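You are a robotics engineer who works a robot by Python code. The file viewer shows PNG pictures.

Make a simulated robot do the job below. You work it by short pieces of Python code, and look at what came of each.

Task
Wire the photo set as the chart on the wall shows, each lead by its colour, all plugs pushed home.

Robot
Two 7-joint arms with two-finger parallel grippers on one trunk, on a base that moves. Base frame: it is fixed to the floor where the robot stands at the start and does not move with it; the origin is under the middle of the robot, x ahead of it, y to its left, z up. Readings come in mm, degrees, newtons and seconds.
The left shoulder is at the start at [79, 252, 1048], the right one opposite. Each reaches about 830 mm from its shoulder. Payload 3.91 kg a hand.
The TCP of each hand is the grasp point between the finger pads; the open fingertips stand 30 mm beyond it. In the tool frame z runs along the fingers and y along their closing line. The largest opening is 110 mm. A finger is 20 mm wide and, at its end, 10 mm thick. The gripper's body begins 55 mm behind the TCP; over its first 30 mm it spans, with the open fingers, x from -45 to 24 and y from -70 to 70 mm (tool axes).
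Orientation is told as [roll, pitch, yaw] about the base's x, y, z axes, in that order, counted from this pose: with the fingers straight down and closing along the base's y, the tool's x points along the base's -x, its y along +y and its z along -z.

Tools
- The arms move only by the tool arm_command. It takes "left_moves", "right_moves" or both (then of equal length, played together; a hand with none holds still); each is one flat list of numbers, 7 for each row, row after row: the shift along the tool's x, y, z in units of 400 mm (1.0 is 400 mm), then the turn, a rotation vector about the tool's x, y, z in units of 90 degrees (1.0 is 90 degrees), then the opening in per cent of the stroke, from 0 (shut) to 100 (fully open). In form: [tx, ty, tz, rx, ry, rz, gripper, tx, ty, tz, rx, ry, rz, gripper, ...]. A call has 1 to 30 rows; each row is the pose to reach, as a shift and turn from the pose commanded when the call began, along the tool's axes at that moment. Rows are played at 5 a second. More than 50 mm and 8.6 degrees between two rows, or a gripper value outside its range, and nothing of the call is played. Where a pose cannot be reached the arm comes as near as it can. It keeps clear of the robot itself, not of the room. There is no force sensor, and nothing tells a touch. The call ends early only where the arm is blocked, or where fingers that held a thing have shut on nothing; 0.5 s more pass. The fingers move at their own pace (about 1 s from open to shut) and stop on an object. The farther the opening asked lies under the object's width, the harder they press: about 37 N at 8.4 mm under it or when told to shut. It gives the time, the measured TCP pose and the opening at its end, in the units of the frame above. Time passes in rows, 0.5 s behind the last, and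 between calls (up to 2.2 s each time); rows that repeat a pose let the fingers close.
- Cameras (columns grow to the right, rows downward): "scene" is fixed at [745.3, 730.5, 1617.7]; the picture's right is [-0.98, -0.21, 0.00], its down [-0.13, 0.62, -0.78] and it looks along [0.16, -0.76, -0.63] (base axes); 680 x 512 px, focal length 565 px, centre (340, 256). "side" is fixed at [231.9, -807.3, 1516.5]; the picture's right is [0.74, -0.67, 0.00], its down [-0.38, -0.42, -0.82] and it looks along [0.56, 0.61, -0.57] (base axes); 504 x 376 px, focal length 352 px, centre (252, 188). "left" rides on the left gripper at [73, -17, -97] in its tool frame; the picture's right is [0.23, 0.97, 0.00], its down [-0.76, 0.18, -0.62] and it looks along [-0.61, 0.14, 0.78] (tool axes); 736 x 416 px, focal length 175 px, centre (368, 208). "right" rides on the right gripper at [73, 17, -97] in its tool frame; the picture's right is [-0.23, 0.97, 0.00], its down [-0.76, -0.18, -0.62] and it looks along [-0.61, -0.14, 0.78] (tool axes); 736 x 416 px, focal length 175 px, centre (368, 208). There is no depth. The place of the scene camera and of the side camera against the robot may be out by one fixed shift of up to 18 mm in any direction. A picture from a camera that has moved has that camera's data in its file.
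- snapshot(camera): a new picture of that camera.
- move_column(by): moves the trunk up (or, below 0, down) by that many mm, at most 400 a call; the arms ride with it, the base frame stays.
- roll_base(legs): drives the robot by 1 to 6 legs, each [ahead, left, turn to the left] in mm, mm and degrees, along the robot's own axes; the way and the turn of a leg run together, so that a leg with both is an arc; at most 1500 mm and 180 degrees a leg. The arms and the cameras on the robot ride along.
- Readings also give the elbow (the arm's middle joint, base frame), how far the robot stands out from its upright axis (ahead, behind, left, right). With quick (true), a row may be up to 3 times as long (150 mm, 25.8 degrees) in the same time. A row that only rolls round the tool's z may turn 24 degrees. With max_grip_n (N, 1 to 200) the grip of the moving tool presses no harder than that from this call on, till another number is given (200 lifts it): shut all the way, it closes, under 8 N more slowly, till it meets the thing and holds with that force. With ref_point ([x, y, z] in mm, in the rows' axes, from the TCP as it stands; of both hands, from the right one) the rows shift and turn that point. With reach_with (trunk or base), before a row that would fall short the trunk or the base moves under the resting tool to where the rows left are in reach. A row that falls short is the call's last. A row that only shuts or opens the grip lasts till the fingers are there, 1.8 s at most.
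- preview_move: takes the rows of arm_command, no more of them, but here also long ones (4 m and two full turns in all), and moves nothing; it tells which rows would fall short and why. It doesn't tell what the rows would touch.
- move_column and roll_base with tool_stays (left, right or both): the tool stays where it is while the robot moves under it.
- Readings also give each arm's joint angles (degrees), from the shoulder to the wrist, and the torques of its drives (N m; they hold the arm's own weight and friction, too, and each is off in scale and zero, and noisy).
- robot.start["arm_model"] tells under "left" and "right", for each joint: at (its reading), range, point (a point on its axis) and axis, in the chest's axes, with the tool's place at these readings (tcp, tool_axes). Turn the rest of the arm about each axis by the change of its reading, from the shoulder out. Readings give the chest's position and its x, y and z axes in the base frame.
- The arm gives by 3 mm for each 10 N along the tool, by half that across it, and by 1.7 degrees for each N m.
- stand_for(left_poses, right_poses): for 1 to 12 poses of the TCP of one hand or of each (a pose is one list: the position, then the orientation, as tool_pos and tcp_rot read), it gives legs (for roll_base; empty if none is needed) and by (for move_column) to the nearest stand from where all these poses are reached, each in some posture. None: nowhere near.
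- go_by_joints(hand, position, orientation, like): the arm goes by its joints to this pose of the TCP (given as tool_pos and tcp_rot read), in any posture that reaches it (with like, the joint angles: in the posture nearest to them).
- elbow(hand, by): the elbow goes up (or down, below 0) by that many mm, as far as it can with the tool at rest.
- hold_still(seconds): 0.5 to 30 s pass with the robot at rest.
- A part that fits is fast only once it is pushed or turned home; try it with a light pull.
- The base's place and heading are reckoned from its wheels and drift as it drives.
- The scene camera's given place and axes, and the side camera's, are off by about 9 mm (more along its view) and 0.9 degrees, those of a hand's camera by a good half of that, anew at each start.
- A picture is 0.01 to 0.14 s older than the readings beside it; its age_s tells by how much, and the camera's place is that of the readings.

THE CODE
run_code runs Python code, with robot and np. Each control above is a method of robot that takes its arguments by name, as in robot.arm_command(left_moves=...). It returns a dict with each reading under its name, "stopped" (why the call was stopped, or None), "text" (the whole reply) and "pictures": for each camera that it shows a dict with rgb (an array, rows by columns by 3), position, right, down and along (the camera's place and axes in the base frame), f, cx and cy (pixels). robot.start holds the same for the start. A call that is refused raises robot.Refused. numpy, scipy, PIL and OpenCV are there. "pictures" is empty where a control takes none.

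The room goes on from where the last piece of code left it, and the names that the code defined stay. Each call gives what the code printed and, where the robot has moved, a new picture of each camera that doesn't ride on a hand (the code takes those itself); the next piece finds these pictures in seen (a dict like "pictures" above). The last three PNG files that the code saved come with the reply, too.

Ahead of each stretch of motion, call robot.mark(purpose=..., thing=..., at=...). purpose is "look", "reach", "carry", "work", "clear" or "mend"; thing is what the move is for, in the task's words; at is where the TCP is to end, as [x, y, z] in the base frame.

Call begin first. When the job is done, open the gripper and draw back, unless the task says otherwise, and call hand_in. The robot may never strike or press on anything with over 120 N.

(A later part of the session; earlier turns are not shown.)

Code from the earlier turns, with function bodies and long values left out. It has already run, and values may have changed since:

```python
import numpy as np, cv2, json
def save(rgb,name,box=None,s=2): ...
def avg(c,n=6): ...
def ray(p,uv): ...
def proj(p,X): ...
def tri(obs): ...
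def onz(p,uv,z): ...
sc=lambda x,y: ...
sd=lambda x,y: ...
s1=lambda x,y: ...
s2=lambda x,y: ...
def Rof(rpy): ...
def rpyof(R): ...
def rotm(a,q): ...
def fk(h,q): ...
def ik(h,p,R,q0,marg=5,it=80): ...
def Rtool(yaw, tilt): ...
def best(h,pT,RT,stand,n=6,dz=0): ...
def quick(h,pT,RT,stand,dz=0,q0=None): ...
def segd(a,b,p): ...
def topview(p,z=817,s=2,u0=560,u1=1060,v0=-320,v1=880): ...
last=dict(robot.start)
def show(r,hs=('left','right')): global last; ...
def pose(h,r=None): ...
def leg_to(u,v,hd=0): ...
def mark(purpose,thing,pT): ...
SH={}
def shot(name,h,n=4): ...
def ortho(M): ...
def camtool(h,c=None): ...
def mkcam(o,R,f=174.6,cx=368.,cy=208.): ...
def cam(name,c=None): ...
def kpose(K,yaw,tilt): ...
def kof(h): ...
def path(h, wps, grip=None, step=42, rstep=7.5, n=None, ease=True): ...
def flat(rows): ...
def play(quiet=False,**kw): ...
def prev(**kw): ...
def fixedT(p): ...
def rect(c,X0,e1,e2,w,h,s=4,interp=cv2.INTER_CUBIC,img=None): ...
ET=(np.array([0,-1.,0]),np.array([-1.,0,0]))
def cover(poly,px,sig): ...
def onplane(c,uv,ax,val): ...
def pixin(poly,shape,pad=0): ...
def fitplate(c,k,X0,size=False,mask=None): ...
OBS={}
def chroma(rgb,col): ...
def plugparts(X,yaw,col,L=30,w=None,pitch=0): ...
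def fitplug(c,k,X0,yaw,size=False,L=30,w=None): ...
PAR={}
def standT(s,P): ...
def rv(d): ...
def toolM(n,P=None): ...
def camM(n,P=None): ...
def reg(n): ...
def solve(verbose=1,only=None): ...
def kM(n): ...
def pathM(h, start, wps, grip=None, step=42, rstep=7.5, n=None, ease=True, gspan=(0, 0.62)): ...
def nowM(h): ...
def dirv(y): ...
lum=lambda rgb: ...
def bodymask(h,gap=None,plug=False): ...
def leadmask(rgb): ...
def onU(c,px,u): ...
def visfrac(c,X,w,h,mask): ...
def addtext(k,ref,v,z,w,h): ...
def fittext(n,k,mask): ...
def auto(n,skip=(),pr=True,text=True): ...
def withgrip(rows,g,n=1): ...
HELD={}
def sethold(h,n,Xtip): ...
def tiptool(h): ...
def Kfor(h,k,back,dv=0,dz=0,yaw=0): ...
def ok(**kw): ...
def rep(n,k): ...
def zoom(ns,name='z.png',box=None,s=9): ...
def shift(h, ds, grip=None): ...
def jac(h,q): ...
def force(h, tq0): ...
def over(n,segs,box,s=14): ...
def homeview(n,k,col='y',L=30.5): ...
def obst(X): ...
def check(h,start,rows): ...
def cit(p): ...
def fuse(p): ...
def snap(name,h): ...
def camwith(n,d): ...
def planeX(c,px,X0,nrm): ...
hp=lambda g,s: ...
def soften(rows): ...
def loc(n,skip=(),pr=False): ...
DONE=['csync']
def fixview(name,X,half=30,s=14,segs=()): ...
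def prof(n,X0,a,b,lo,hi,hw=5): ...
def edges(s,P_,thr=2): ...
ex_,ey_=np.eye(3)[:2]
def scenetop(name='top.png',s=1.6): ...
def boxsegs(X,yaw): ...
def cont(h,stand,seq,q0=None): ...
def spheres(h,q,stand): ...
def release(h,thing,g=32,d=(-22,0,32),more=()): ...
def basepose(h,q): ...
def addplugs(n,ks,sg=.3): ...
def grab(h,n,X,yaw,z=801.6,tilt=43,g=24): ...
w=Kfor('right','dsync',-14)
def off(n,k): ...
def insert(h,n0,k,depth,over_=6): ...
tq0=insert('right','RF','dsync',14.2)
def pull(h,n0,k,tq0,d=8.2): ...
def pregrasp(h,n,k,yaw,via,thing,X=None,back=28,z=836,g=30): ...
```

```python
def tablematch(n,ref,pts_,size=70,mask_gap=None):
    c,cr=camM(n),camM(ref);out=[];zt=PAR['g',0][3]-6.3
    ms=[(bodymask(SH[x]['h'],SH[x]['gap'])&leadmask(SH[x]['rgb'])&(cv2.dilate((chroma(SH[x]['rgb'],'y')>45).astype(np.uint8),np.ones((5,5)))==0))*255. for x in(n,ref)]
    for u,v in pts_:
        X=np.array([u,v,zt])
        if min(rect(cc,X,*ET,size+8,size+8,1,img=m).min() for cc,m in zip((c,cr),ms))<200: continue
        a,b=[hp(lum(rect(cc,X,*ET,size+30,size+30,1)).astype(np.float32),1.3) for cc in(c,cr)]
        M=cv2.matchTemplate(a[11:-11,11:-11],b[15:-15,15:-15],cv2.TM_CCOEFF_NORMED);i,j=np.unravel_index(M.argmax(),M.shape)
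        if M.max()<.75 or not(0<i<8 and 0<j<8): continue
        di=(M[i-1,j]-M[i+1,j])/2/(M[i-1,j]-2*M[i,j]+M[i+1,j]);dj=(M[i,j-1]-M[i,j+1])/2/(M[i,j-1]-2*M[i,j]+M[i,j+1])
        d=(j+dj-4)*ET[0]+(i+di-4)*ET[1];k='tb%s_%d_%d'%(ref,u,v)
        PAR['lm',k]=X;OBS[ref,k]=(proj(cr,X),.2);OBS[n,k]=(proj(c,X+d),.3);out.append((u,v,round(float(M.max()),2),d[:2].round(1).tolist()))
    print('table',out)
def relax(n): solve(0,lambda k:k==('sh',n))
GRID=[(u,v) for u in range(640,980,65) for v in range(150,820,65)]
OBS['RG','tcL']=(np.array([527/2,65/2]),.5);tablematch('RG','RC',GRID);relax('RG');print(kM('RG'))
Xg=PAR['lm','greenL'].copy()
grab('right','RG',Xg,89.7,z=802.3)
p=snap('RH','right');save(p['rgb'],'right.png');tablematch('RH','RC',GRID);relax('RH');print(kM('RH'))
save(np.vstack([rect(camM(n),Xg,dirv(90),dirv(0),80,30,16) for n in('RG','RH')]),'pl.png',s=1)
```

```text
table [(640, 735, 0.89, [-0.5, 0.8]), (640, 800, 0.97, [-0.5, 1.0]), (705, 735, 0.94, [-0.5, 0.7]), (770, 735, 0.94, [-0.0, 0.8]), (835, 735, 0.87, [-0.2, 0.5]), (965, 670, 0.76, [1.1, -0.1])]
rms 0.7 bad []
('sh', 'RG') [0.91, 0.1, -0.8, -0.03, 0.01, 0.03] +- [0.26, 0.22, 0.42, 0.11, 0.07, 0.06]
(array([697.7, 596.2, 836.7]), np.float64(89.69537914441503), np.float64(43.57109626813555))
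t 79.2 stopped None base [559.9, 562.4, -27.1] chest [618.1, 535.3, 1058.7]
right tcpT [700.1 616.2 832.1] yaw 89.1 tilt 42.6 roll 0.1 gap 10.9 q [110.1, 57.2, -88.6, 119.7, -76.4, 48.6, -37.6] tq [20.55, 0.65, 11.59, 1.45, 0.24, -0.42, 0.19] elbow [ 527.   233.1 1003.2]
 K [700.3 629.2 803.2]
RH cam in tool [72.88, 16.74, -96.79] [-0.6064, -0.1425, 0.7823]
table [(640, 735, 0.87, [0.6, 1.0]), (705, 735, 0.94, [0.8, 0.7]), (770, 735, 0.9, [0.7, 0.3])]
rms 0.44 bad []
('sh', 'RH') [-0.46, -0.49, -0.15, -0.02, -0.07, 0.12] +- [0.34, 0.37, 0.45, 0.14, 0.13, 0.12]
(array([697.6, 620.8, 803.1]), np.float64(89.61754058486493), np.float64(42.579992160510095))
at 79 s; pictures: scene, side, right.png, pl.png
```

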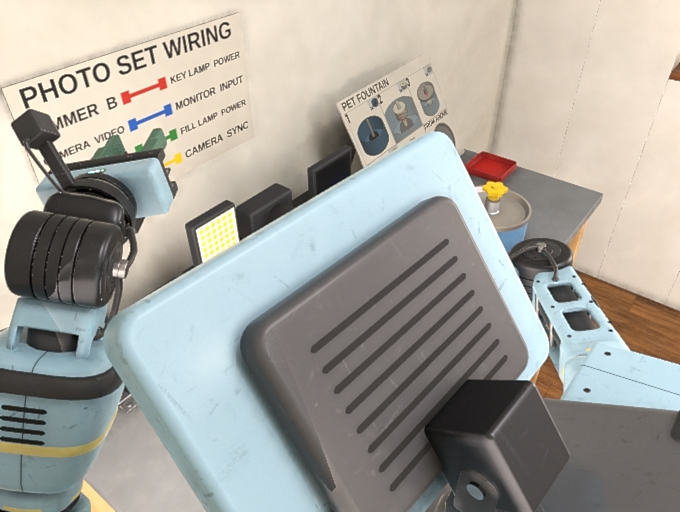

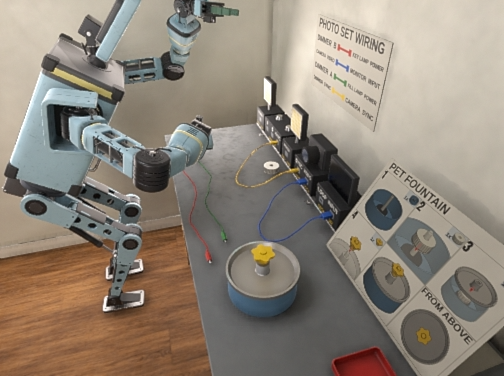

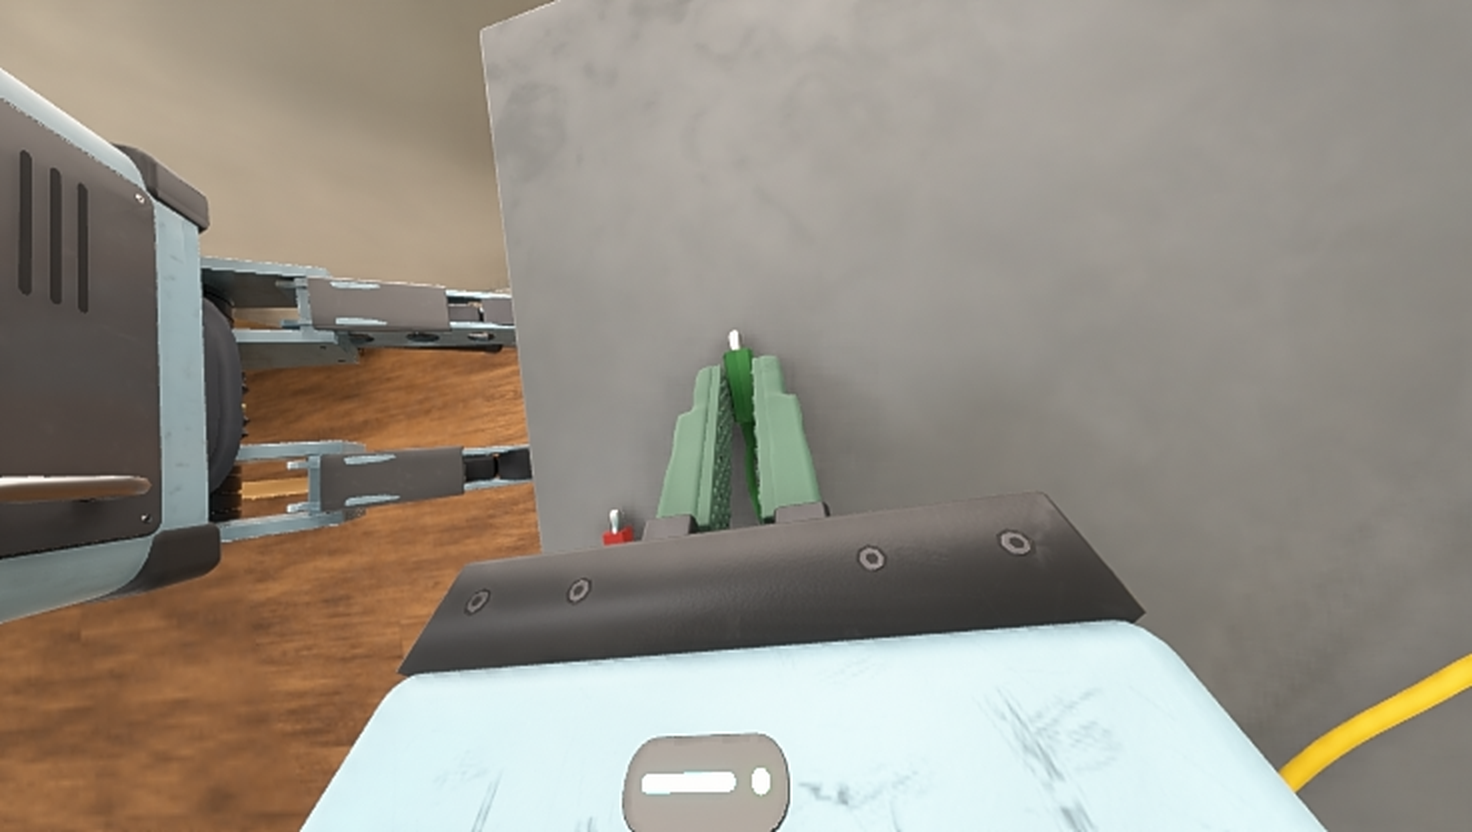

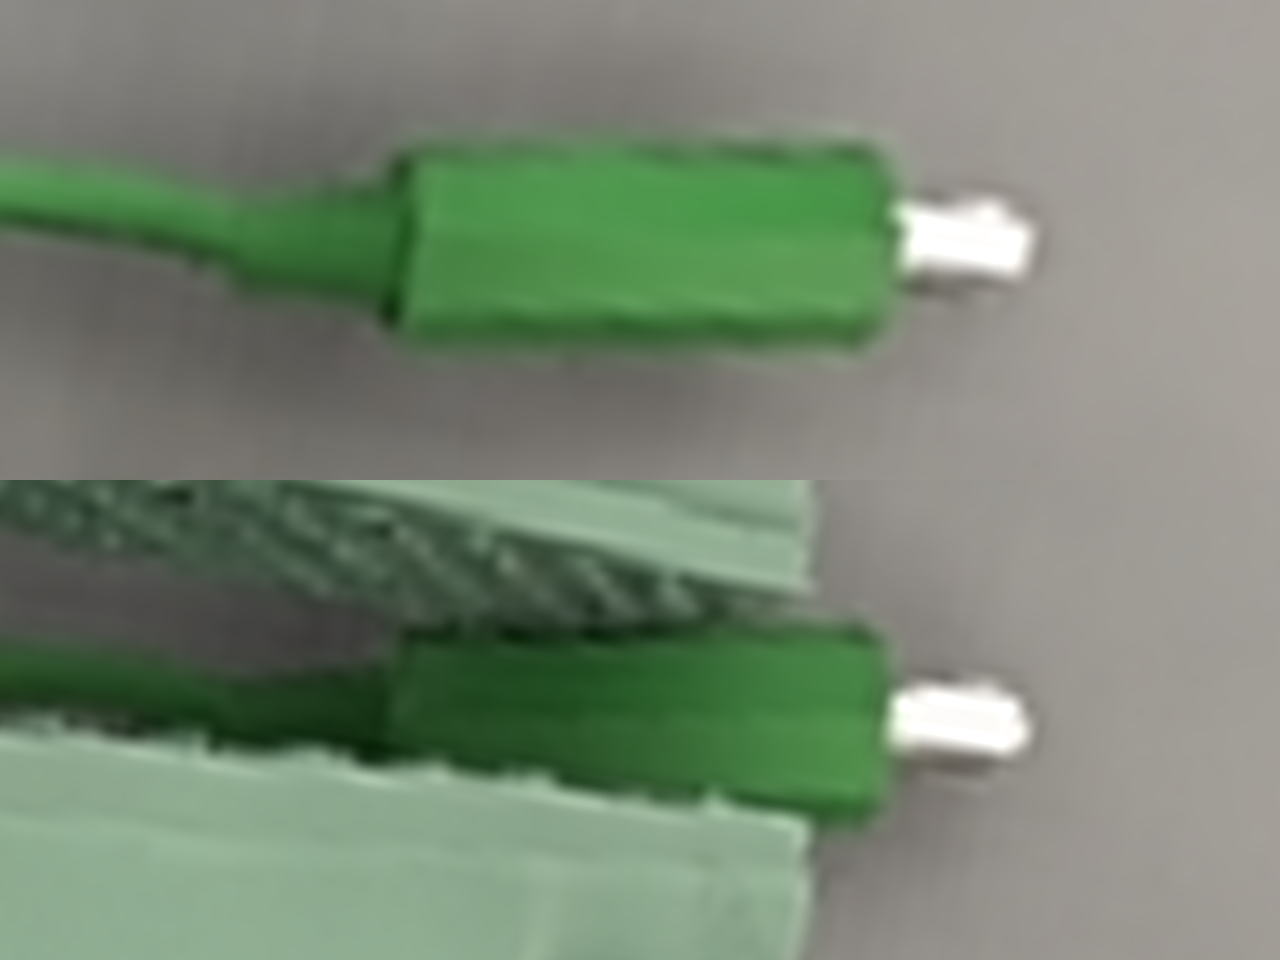

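```python
sethold('right','RH',Xg+24.2*dirv(90)+.45*dirv(0));HELD['right']=(*HELD['right'],-0.4)
OBS['RH','tcL']=(np.array([480/2,31/2]),.5);relax('RH');print(tiptool('right'))
def carry(h,n0,n,k,via,thing,depth=9.5,back=7,step=42):
    w=Kfor(h,k,-depth);mark('carry',thing,kpose(w[:3],*w[3:])[0])
    K,y0,t0=kM(n0);rows=pathM(h,toolM(n0),[(*v,t0) for v in via]+[Kfor(h,k,back)],step=step);check(h,toolM(n0),rows)
    if ok(**{h:rows}):
        play(**{h:soften(rows)});p=snap(n,h);loc(n,DONE,True);rep(n,k);save(p['rgb'],h+'.png');zoom([n0,n],s=11)
carry('right','RH','RI','A',[(703,635,830,86),(800,715,855,45),(915,688,850,6)],'green lead plug to DIMMER A',back=9)
```

```text
rms 0.45 bad []
('sh', 'RH') [-0.38, -0.59, -0.11, 0.0, -0.04, 0.16] +- [0.33, 0.33, 0.45, 0.12, 0.12, 0.11]
(array([14.9, -0.2, 47.8]), np.float64(42.60160706454338))
rows 14 joint margin 22 {'f_dev': 25, 'f_table': 21}
every row is in reach
t 82.6 stopped None base [559.9, 562.4, -27.1] chest [617.0, 534.5, 1058.2]
right tcpT [968. 688. 874.] yaw -0.3 tilt 42.7 roll -0.2 gap 10.9 q [118.2, 14.6, -88.2, 75.4, -133.5, 69.6, 67.6] tq [32.15, -0.57, 11.54, 1.06, -0.77, -0.19, 0.24] elbow [ 660.4  438.3 1019.8]
 K [981.  688.1 845.2]
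RI cam in tool [71.98, 15.51, -96.27] [-0.6095, -0.1408, 0.7802]
RI [('fill', [0.6, 0.3], 8), ('B', [-0.2, 0.2], 8), ('A', [-0.1, 0.2], 9), ('key', [-0.2, 0.6], 18), ('tFILL', [0.7, 2.3], 0.61), ('tDIM', [-0.2, -0.4], 0.8), ('tMER', [-0.0, -0.0], 0.82), ('tSYNCd', [-0.1, 0.1], 0.3), ('tB', [-0.3, 0.2], 0.21), ('tA', [-0.2, 0.1], 0.36)]
rms 0.37 bad []
('st', 2) [0.93, -6.7, 0.38] +- [0.4, 0.25, 0.04]
('sh', 'RI') [0.06, 0.25, -0.21, -0.13, 0.05, -0.05] +- [0.27, 0.27, 0.14, 0.03, 0.12, 0.06]
RI tip - socket [-7.76, 1.1, -1.41] yaw 0.03 pitch 0.05 roll -0.09
at 83 s; pictures: scene, side, right.png, z.png
```

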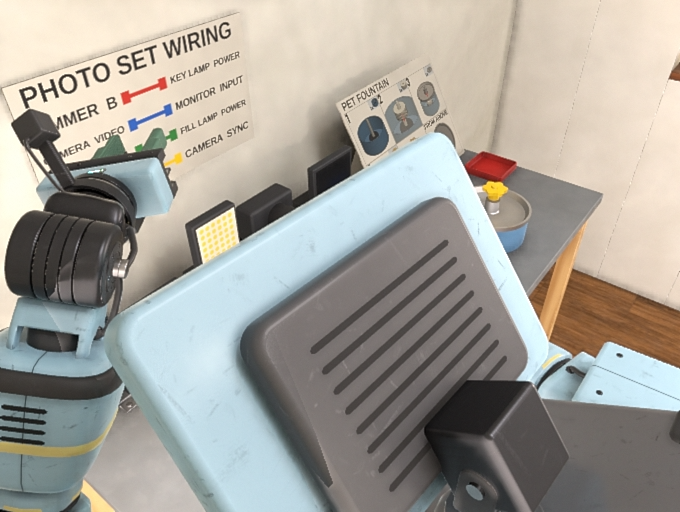

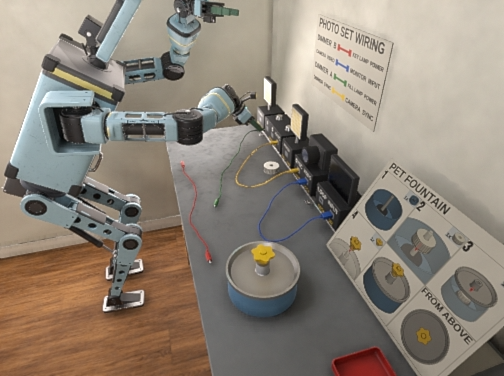

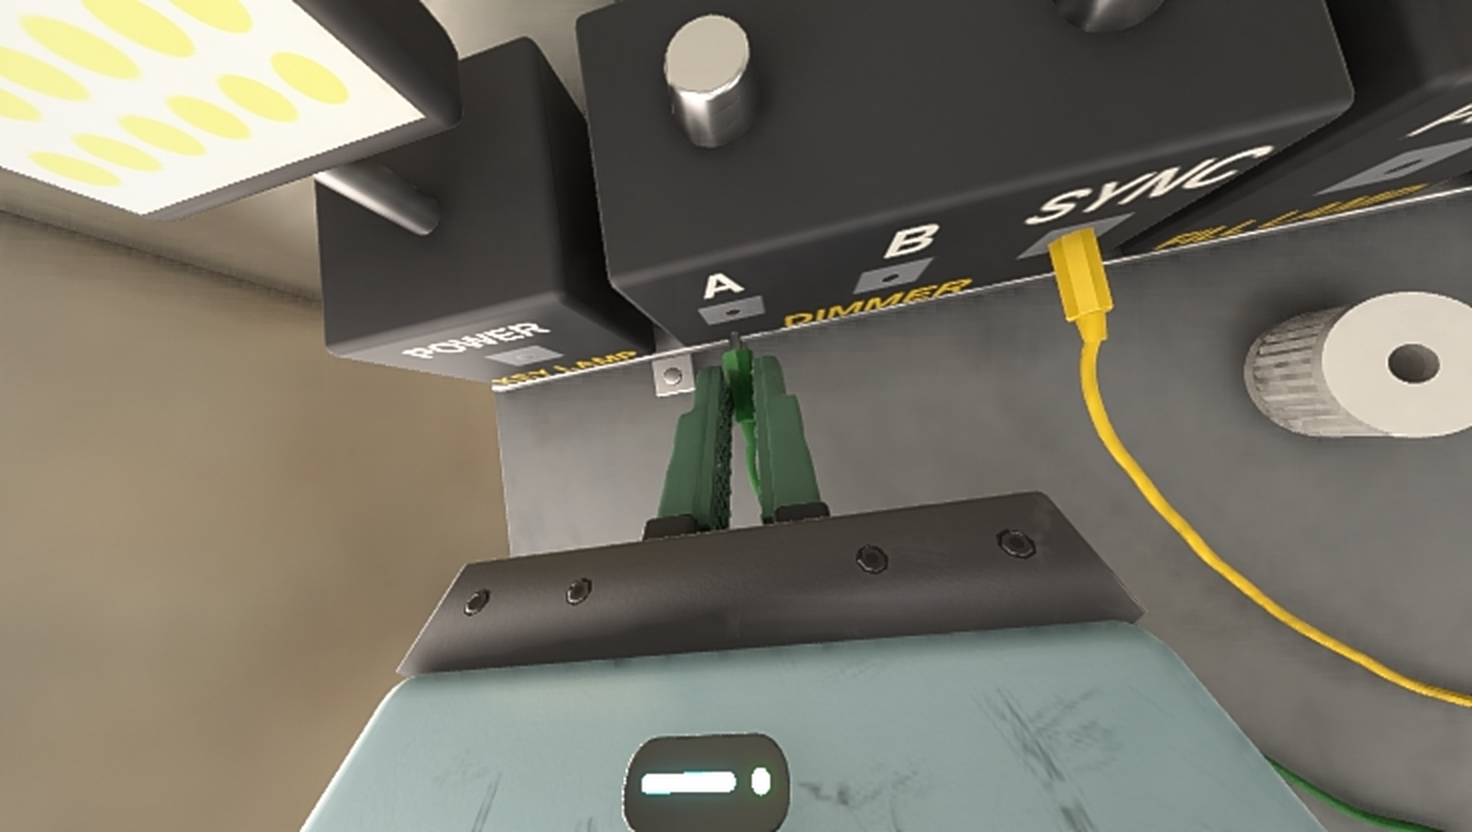

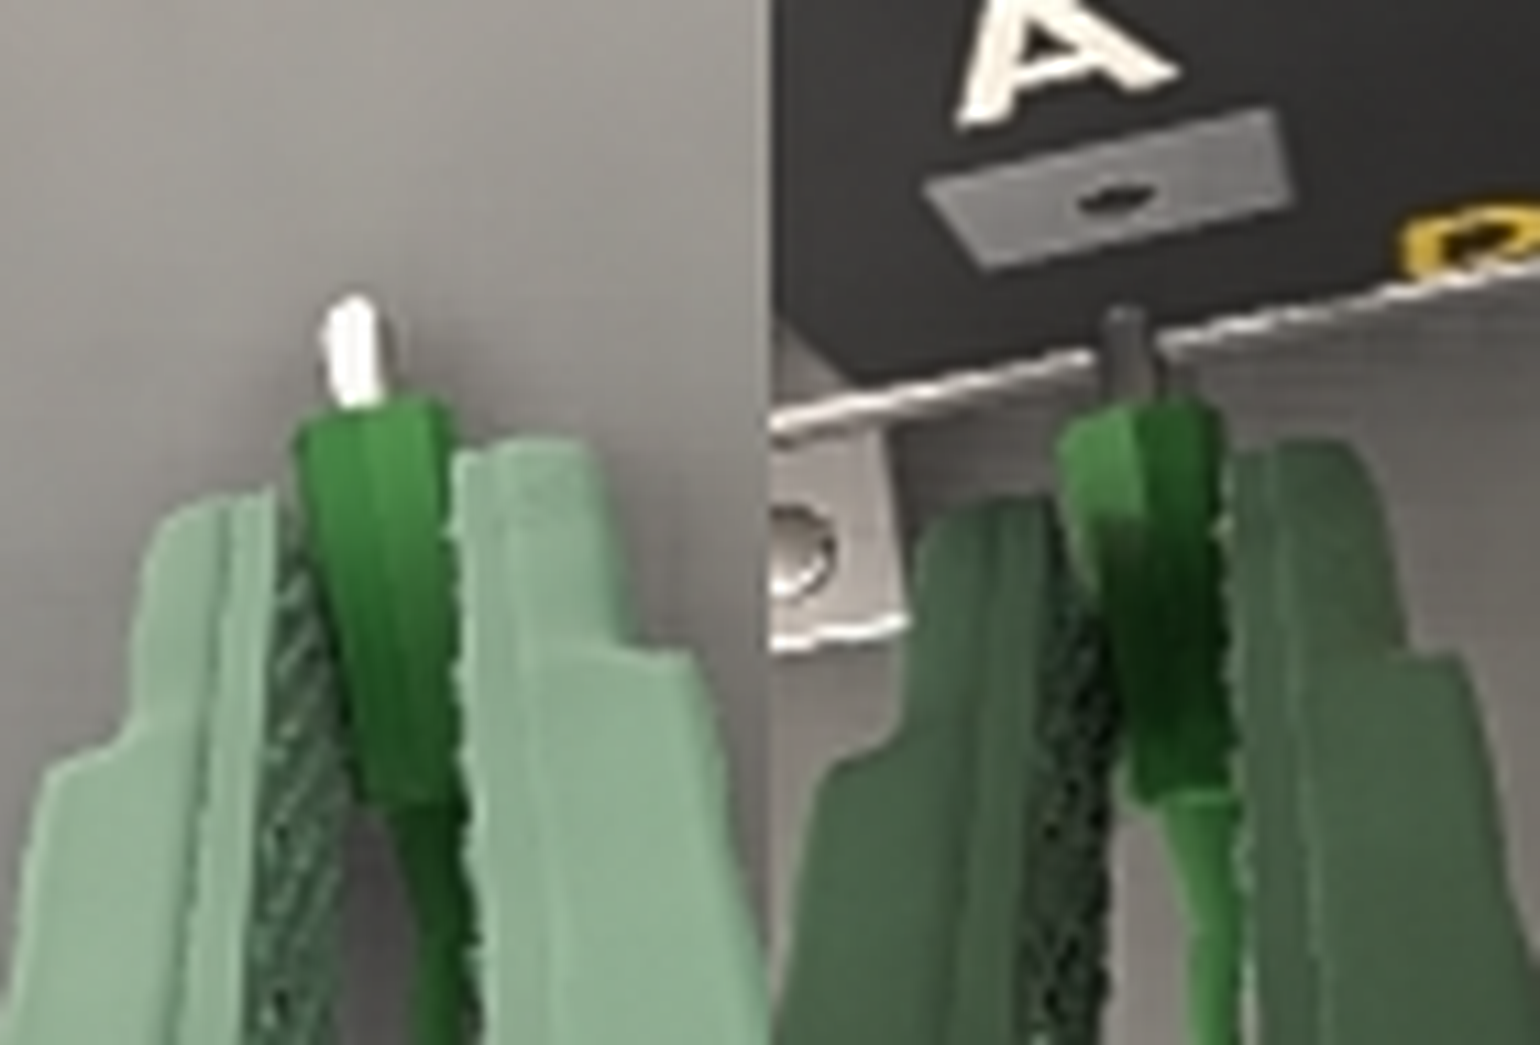

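```python
addtext('tPOWk','RI',PAR['lm','key'][1],875.5,66,20)
OBS['RI','knob1']=(np.array([707/2,53/2]),.5);OBS['RI','screw2']=(np.array([673/2,376/2]),.5);OBS['RI','filter']=(np.array([1414/2,363/2]),.6)
def mouth(h,n0,n,k,thing,depth):
    w=Kfor(h,k,-depth);mark('work',thing,kpose(w[:3],*w[3:])[0])
    play(**{h:pathM(h,toolM(n0),[Kfor(h,k,2.5)],n=2)});snap(n,h);loc(n,DONE+[k]);rep(n,k)
    return np.abs(off(n,k)[1:]).max()<1.3
if mouth('right','RI','RJ','A','green lead plug into DIMMER A',9.5): tq0=insert('right','RJ','A',9.5,7)
```

```text
t 83.5 stopped None base [559.9, 562.4, -27.1] chest [616.9, 534.5, 1058.2]
right tcpT [972.4 687.6 873.7] yaw -0.3 tilt 42.7 roll -0.1 gap 10.9 q [118.3, 14.2, -88.1, 74.0, -133.2, 69.0, 66.6] tq [31.37, -0.84, 11.66, 0.62, -0.61, -0.3, 0.18] elbow [ 658.3  440.9 1020.1]
 K [985.4 687.6 844.9]
RJ cam in tool [74.84, 16.24, -97.14] [-0.6067, -0.1403, 0.7825]
rms 0.41 bad []
('st', 2) [0.86, -6.75, 0.37] +- [0.39, 0.24, 0.04]
('sh', 'RJ') [0.02, -0.42, 0.03, -0.09, 0.04, -0.09] +- [0.26, 0.26, 0.12, 0.03, 0.13, 0.05]
RJ tip - socket [-2.76, -0.39, -0.31] yaw 0.02 pitch 0.06 roll -0.06
t 84.3 stopped None base [559.8, 562.4, -27.1] chest [616.6, 534.6, 1058.2]
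right tcpT [979.  687.7 876.3] yaw -0.1 tilt 42.0 roll -0.1 gap 10.9 q [118.4, 13.3, -87.8, 71.5, -132.1, 68.6, 65.0] tq [34.94, -0.72, 12.56, 0.33, -1.21, -0.57, 0.17] elbow [ 660.4  448.4 1019. ]
 K [991.6 687.7 847.3]
force [ 1.1 -0.1  3.6] res [0.94, -0.13, -0.4, -0.09, 0.03, 0.01, -0.01]
RJ1 cam in tool [71.96, 17.18, -96.31] [-0.6053, -0.142, 0.7832]
rms 0.47 bad [(('RJ1', 'key'), [3.3, -0.3])]
('st', 2) [0.76, -6.73, 0.36] +- [0.37, 0.23, 0.04]
('sh', 'RJ1') [-0.04, 0.28, -0.25, -0.04, -0.0, -0.23] +- [0.24, 0.25, 0.12, 0.03, 0.12, 0.05]
RJ1 tip - socket [2.82, 0.02, 0.36] yaw 0.00 pitch -0.60 roll -0.04
t 85.3 stopped None base [559.8, 562.4, -27.1] chest [615.9, 535.5, 1058.1]
right tcpT [985.9 688.3 876.6] yaw -0.4 tilt 42.0 roll 0.0 gap 10.9 q [118.4, 12.0, -87.5, 68.4, -131.5, 67.7, 63.3] tq [34.61, -0.37, 12.06, -0.77, -2.07, -1.23, 0.19] elbow [ 659.5  454.6 1019.9]
 K [998.6 688.2 847.6]
force [9.1 1.3 1. ] res [0.78, -0.29, -0.66, 0.14, -0.22, 0.1, 0.01]
RJ2 cam in tool [73.37, 17.16, -96.09] [-0.6093, -0.1431, 0.78]
rms 0.55 bad [(('RJ1', 'key'), [3.3, -0.3]), (('RJ2', 'key'), [4.7, 0.1])]
('st', 2) [0.71, -6.75, 0.35] +- [0.36, 0.22, 0.04]
('sh', 'RJ2') [-0.06, -0.18, -1.22, -0.13, 0.09, -0.08] +- [0.23, 0.24, 0.11, 0.03, 0.13, 0.05]
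RJ2 tip - socket [10.24, 0.03, -0.02] yaw -0.13 pitch -0.69 roll 0.13
at 85 s; pictures: scene, side, z.png
```

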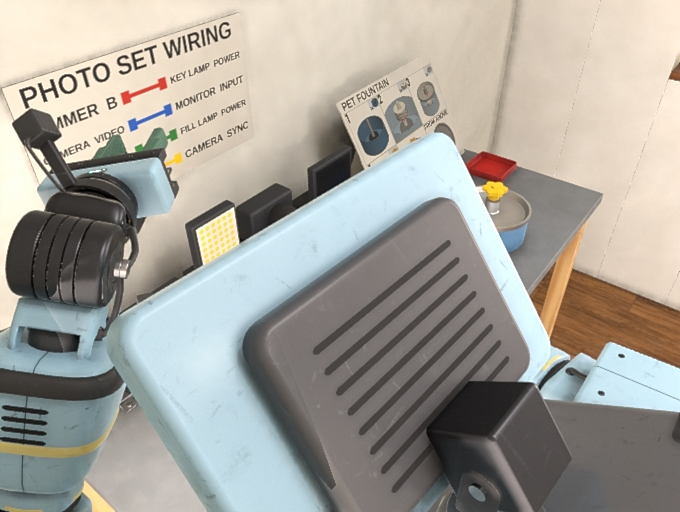

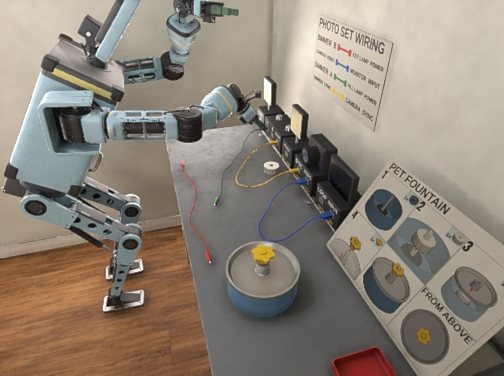

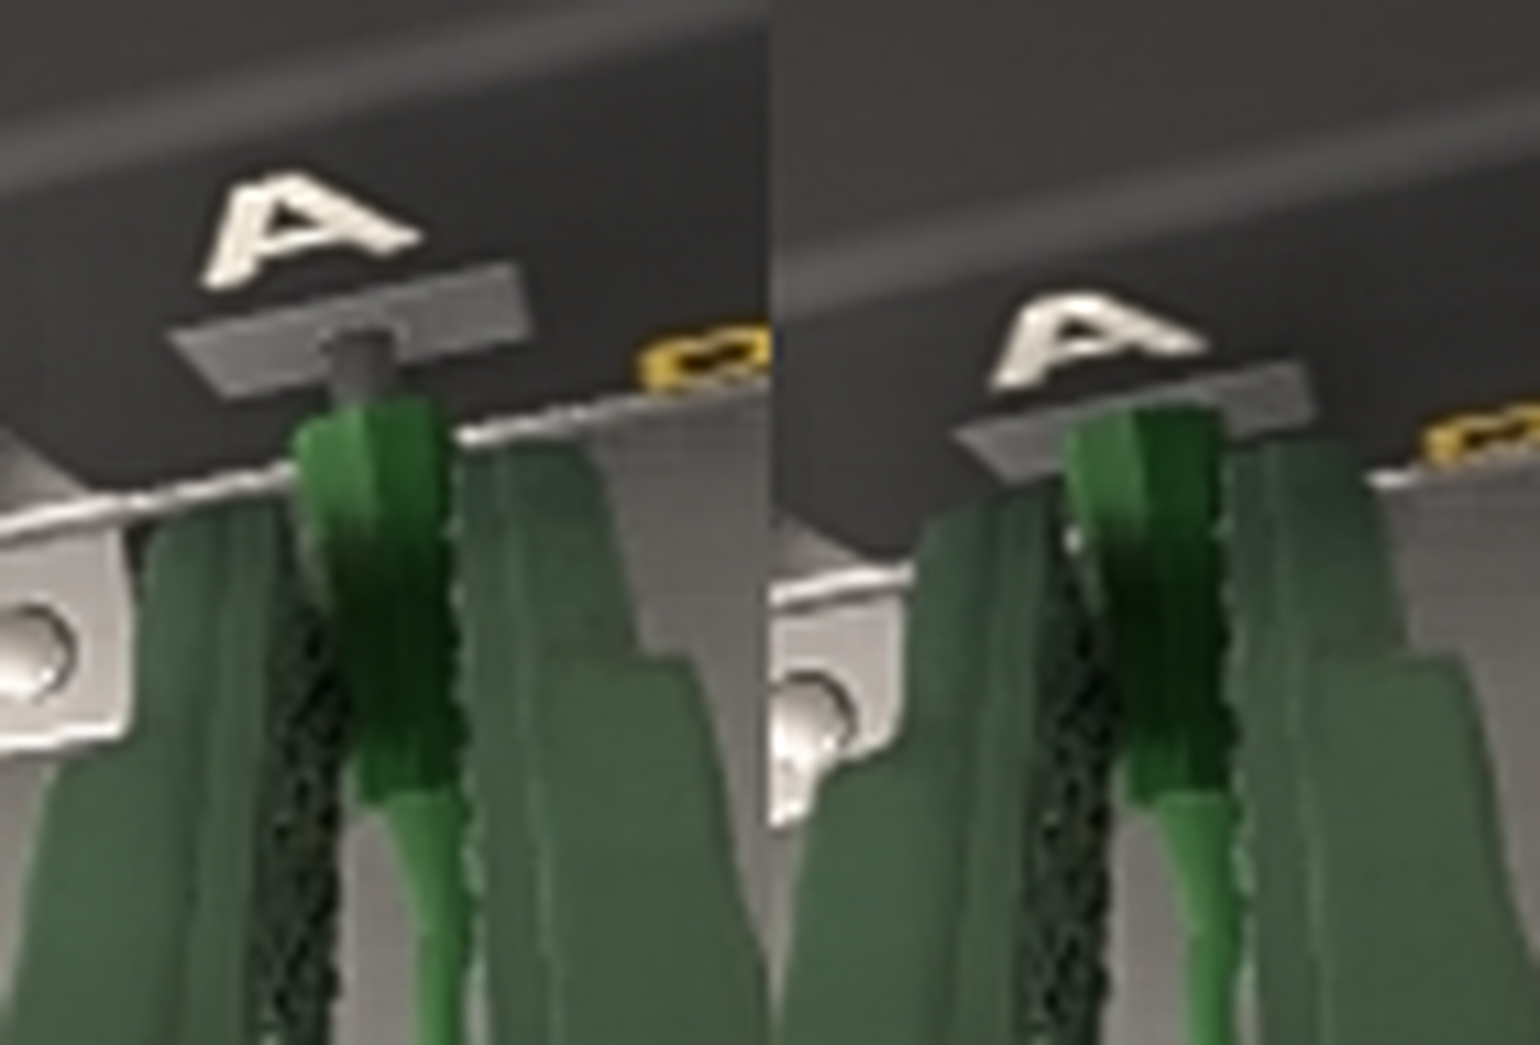

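```python
for n in('RJ','RJ1','RJ2'): OBS.pop((n,'key'),None)
relax('RJ2');print(edges(*prof('RJ2',PAR['lm','A']+[0,0,6],ex_,ey_,-35,4,2),8))
DONE.append('key');held=pull('right','RJ','A',tq0,8.8);DONE.remove('key')
if held:
    DONE.append('A');release('right','green lead plug in DIMMER A',g=30)
    if pregrasp('right','RK','redL',90.3,[(880,655,885,20,43)],'red lead, left plug'):
        addplugs('RK',{'redL':90},.25);tablematch('RK','RC',GRID);relax('RK');print(kM('RK'))
        save(rect(camM('RK'),PAR['lm','redL'],dirv(90),dirv(0),80,30,16),'pl.png',s=1)
```

```text
rms 0.54 bad []
('sh', 'RJ2') [-0.08, -0.16, -1.12, -0.1, 0.06, -0.08] +- [0.06, 0.07, 0.12, 0.03, 0.14, 0.04]
[(-30.2, 10.0), (-29.2, -44.1), (-8.3, 11.7), (-0.1, 42.5), (1.1, -60.7)]
t 86.0 stopped None base [560.2, 562.3, -27.1] chest [617.5, 534.2, 1058.7]
right tcpT [985.5 687.6 874.9] yaw -0.3 tilt 42.9 roll -0.1 gap 10.9 q [118.2, 13.0, -87.7, 70.5, -132.8, 67.6, 64.7] tq [30.5, -0.96, 10.58, 1.66, 0.08, 0.21, 0.2] elbow [ 659.9  449.  1021.6]
 K [998.6 687.6 846.1]
force [-4.9 -0.9 -0.8] res [0.61, 0.15, -0.38, 0.25, -0.0, -0.08, 0.02]
RJ3 cam in tool [73.59, 17.17, -97.94] [-0.6074, -0.1418, 0.7817]
rms 0.41 bad []
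('st', 2) [0.72, -6.72, 0.35] +- [0.35, 0.21, 0.04]
('sh', 'RJ3') [0.28, 0.3, -0.63, -0.06, 0.03, -0.02] +- [0.23, 0.23, 0.11, 0.03, 0.13, 0.05]
RJ3 tip - socket [10.12, 0.02, 0.28] yaw 0.07 pitch 0.27 roll -0.09
t 87.3 stopped None base [559.9, 562.4, -27.1] chest [617.4, 534.6, 1058.7]
right tcpT [960.4 686.8 909.1] yaw -0.7 tilt 42.6 roll 0.1 gap 33.1 q [120.9, 15.4, -86.3, 77.8, -131.4, 73.6, 66.9] tq [31.48, -0.8, 11.82, 0.5, -0.62, -0.21, 0.16] elbow [ 660.6  431.6 1033.7]
 K [973.3 686.7 880.2]
rows 14 joint margin 13 {'f_dev': 46, 'f_table': 35}
every row is in reach
t 90.6 stopped None base [559.9, 562.4, -27.1] chest [616.8, 534.6, 1058.5]
right tcpT [633.3 521.5 864.6] yaw 90.0 tilt 43.0 roll -0.2 gap 33.1 q [107.6, 79.3, -82.3, 130.2, -64.6, 55.3, -51.3] tq [14.35, 1.53, 10.51, 0.84, 0.42, -0.29, 0.2] elbow [ 416.5  175.5 1028.5]
 K [633.2 534.7 835.8]
RK cam in tool [73.33, 18.16, -98.4] [-0.6063, -0.1409, 0.7827]
RK redL [631.6 560.2 807.2] 90.6 7.2 [ 1.4 28.1 12.1]
table []
rms 0.44 bad []
('sh', 'RK') [0.28, -0.87, -0.26, -0.03, -0.01, -0.01] +- [0.31, 0.37, 0.78, 0.15, 0.15, 0.15]
(array([632.5, 525.2, 836.2]), np.float64(90.34776736088155), np.float64(42.965841065529524))
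at 91 s; pictures: scene, side, right.png, pl.png
```

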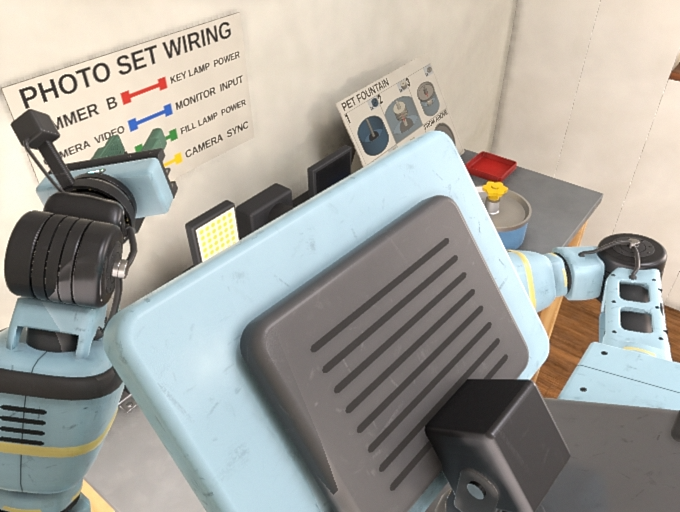

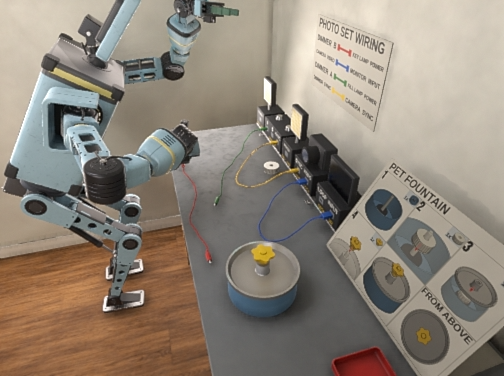

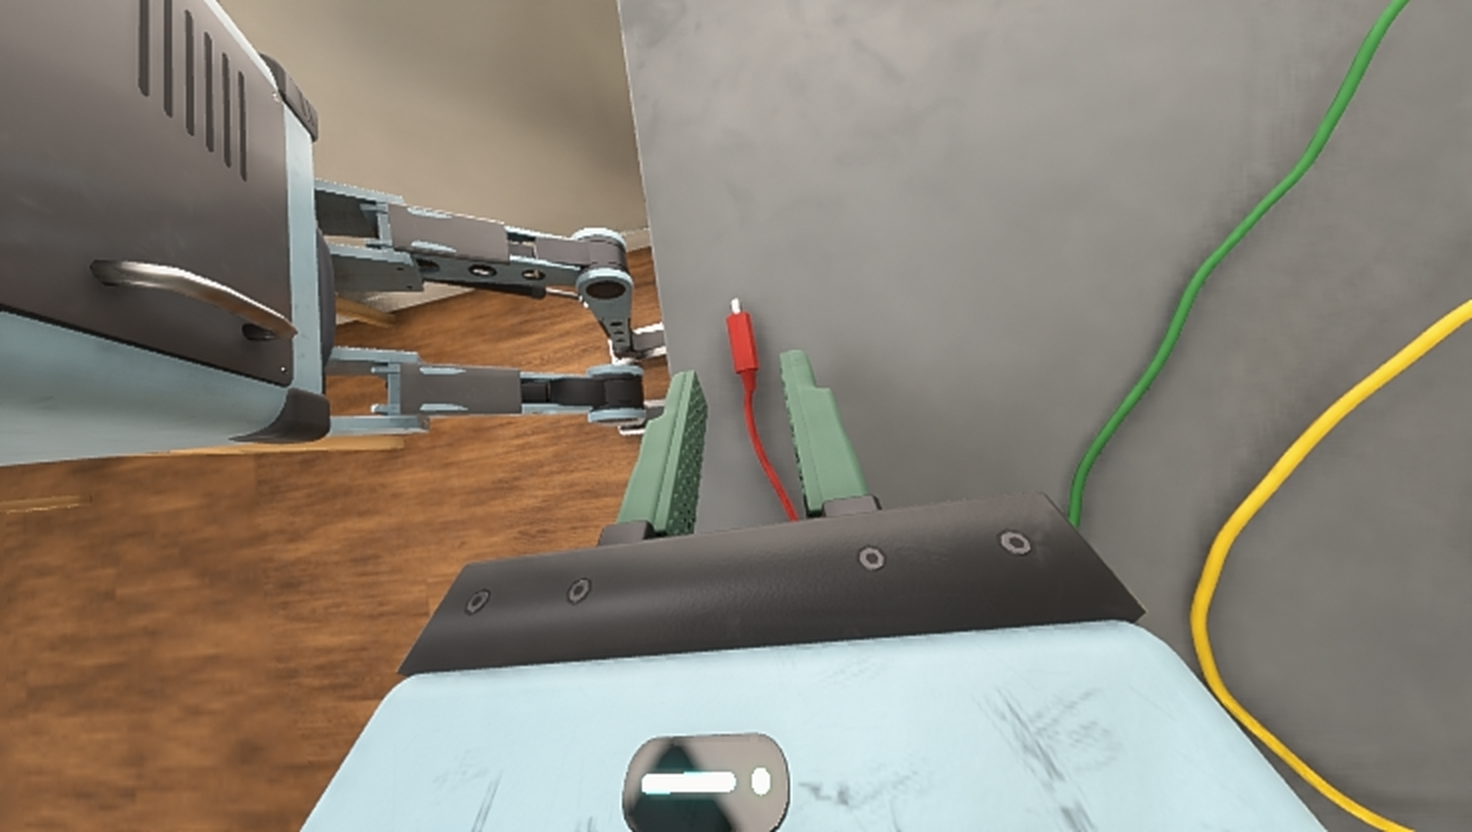

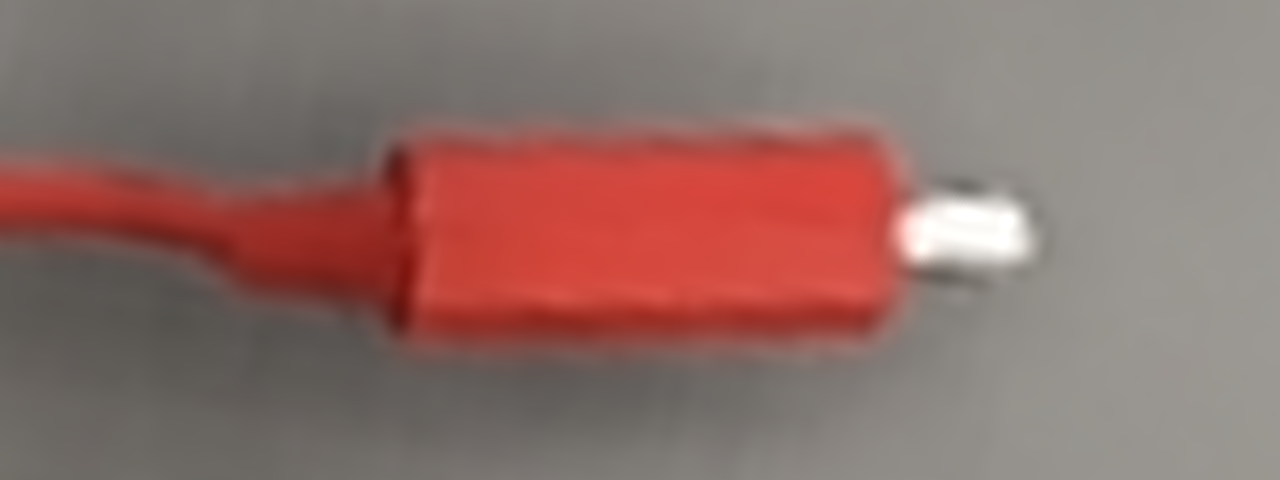

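```python
G2=[(u,v) for u in range(630,900,50) for v in range(560,800,50)]
tablematch('RK','RG',G2,50);relax('RK');print(kM('RK'))
Xr=PAR['lm','redL'].copy()
grab('right','RK',Xr,90.4,z=801.7)
p=snap('RL','right');save(p['rgb'],'right.png');tablematch('RL','RK',G2,50);relax('RL');print(kM('RL'))
save(np.vstack([rect(camM(n),Xr,dirv(90),dirv(0),80,30,16) for n in('RK','RL')]),'pl.png',s=1)
```

```text
table [(630, 710, 0.79, [-0.4, -0.7]), (680, 710, 0.84, [-0.7, -1.2]), (780, 660, 0.85, [-0.6, -1.3])]
rms 0.82 bad []
('sh', 'RK') [0.4, -0.77, 0.13, 0.05, -0.12, -0.0] +- [0.31, 0.31, 0.5, 0.12, 0.12, 0.08]
(array([632.7, 525.3, 836.6]), np.float64(90.35129222869351), np.float64(43.04809327240202))
t 92.7 stopped None base [559.9, 562.4, -27.1] chest [616.8, 534.7, 1058.8]
right tcpT [631.7 549.4 829.5] yaw 90.0 tilt 42.9 roll -0.3 gap 12.0 q [107.9, 74.5, -89.4, 130.8, -71.7, 48.7, -47.3] tq [15.58, 1.14, 10.42, 1.65, 0.31, -0.39, 0.21] elbow [ 437.9  183.7 1017.5]
 K [631.6 562.5 800.7]
RL cam in tool [72.26, 17.26, -97.61] [-0.6048, -0.1403, 0.7839]
table [(630, 610, 0.94, [-2.6, -1.3]), (630, 660, 0.89, [-1.1, -0.3]), (630, 710, 0.78, [-1.2, -2.2]), (680, 610, 0.84, [-1.3, -0.2]), (680, 660, 0.83, [-1.0, -1.0]), (730, 660, 0.93, [-1.4, -0.8]), (780, 610, 0.79, [-2.5, -0.8]), (830, 610, 0.78, [-2.1, -0.2])]
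rms 1.81 bad [(('RL', 'tbRK_630_610'), [4.7, -3.7])]
('sh', 'RL') [1.2, 0.13, 0.73, 0.1, 0.01, -0.05] +- [0.22, 0.23, 0.38, 0.13, 0.09, 0.08]
(array([631.1, 554. , 801.5]), np.float64(90.27718923926314), np.float64(42.99730677703941))
at 93 s; pictures: scene, side, right.png, pl.png
```

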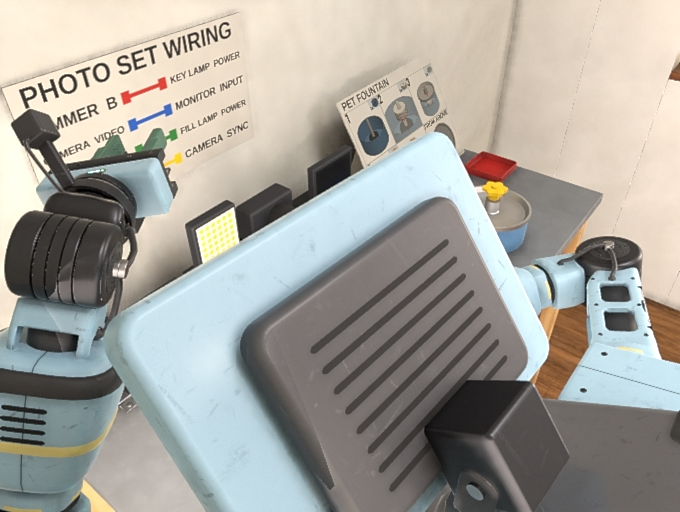

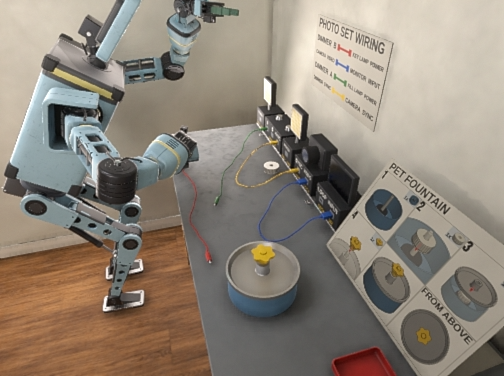

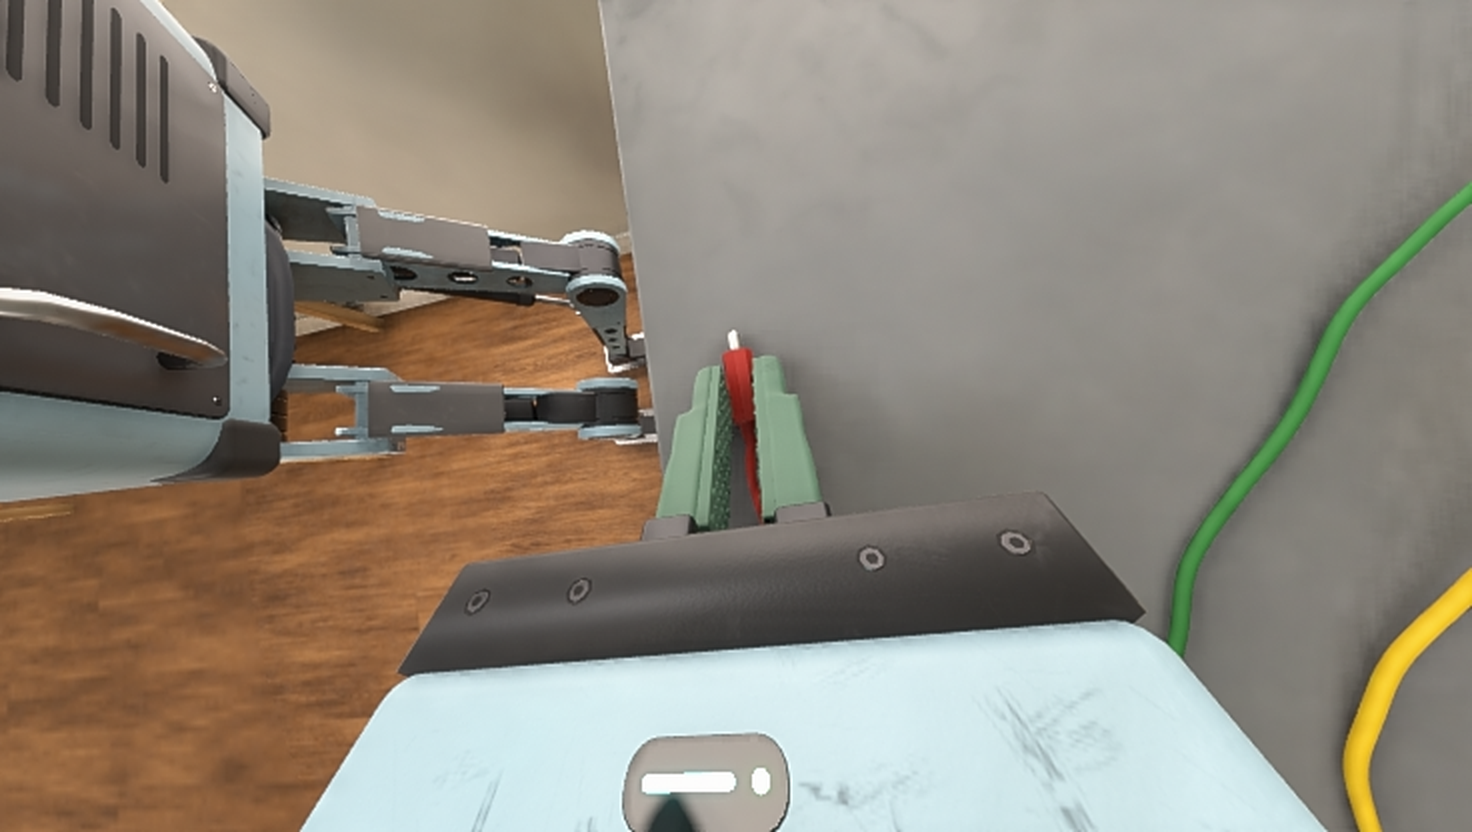

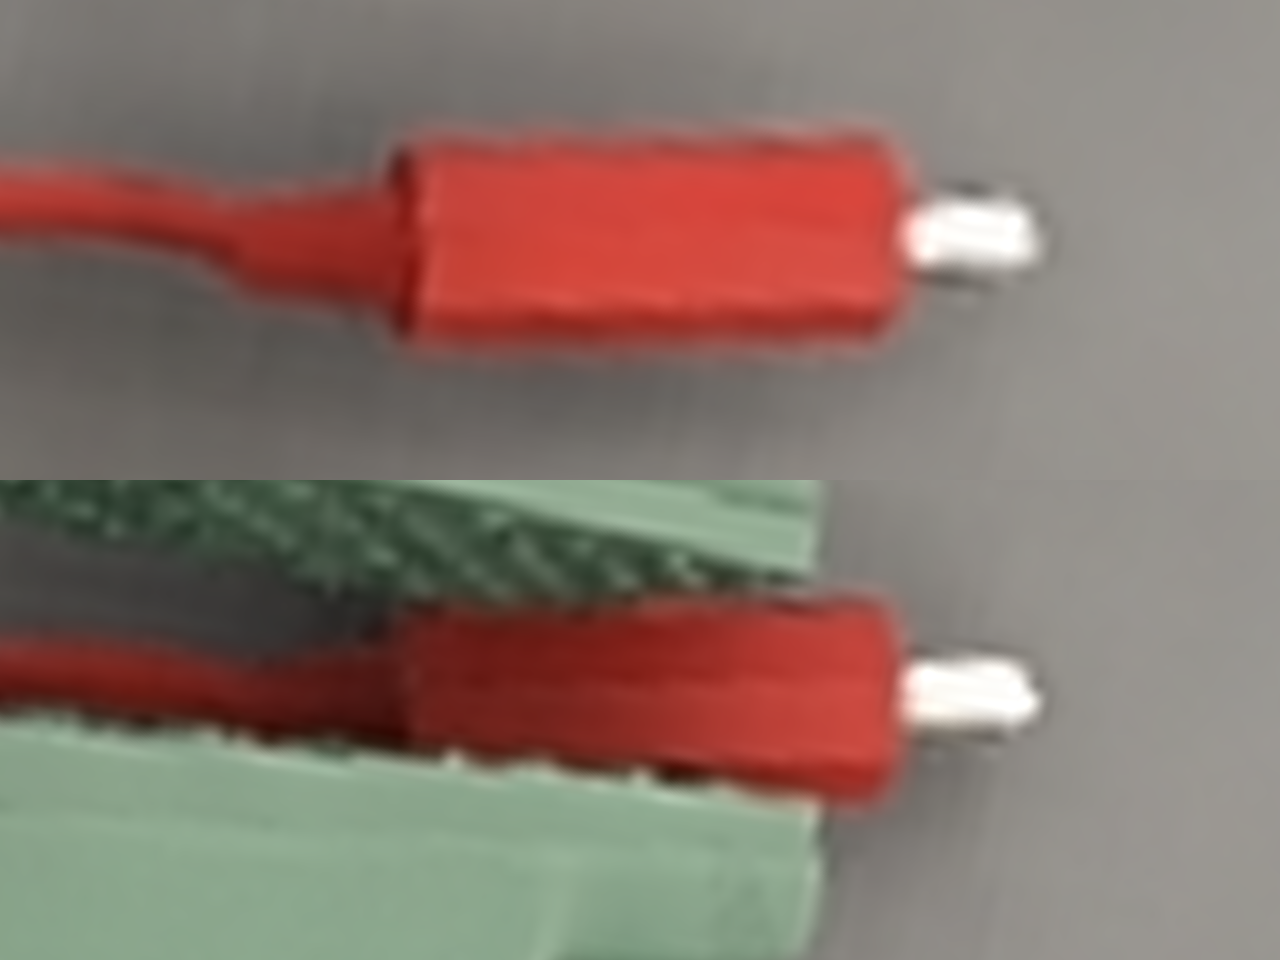

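```python
sethold('right','RL',Xr+24.8*dirv(90)-1.2*dirv(0));HELD['right']=(*HELD['right'],-0.4)
OBS.pop(('RL','tbRK_630_610'));relax('RL');print(kM('RL'),tiptool('right'))
carry('right','RL','RM','key',[(636,575,830,88),(735,810,855,55),(905,792,850,8)],'red lead plug to KEY LAMP POWER',back=10)
```

```text
rms 1.29 bad [(('RL', 'tbRK_630_710'), [0.5, -2.9])]
('sh', 'RL') [1.04, -0.12, 0.87, 0.12, 0.0, -0.03] +- [0.23, 0.25, 0.38, 0.13, 0.09, 0.08]
(array([631. , 553.8, 801.6]), np.float64(90.29232488751876), np.float64(43.02429215746491)) (array([15.6, -0.3, 46.7]), np.float64(43.02429215746491))
rows 17 joint margin 10 {'f_dev': 26, 'f_table': 18}
every row is in reach
t 96.6 stopped None base [559.9, 562.4, -27.1] chest [616.8, 534.6, 1058.5]
right tcpT [964.5 789.4 873.5] yaw 0.3 tilt 43.0 roll -0.2 gap 12.0 q [115.9, -2.0, -84.3, 60.4, -138.0, 71.7, 66.8] tq [31.69, -0.83, 9.99, 1.73, -0.81, -0.29, 0.24] elbow [ 662.2  536.3 1010.5]
 K [977.7 789.6 844.7]
RM cam in tool [74.6, 16.2, -96.52] [-0.6059, -0.1392, 0.7832]
RM [('B', [-0.1, 0.8], 8), ('key', [-0.1, -0.6], 9), ('tMER', [0.2, 0.7], 0.94), ('tB', [-0.1, 0.7], 0.25), ('tA', [-0.3, 0.4], 0.38), ('tPOWk', [0.1, -0.2], 0.54)]
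rms 0.5 bad [(('RL', 'tbRK_630_710'), [0.5, -2.9])]
('st', 2) [0.82, -6.75, 0.35] +- [0.32, 0.2, 0.03]
('sh', 'RM') [0.26, 0.37, -0.4, 0.08, -0.01, -0.14] +- [0.26, 0.23, 0.25, 0.08, 0.13, 0.07]
RM tip - socket [-10.85, 2.6, 0.27] yaw 0.51 pitch -0.01 roll -0.30
at 97 s; pictures: scene, side, right.png, z.png
```

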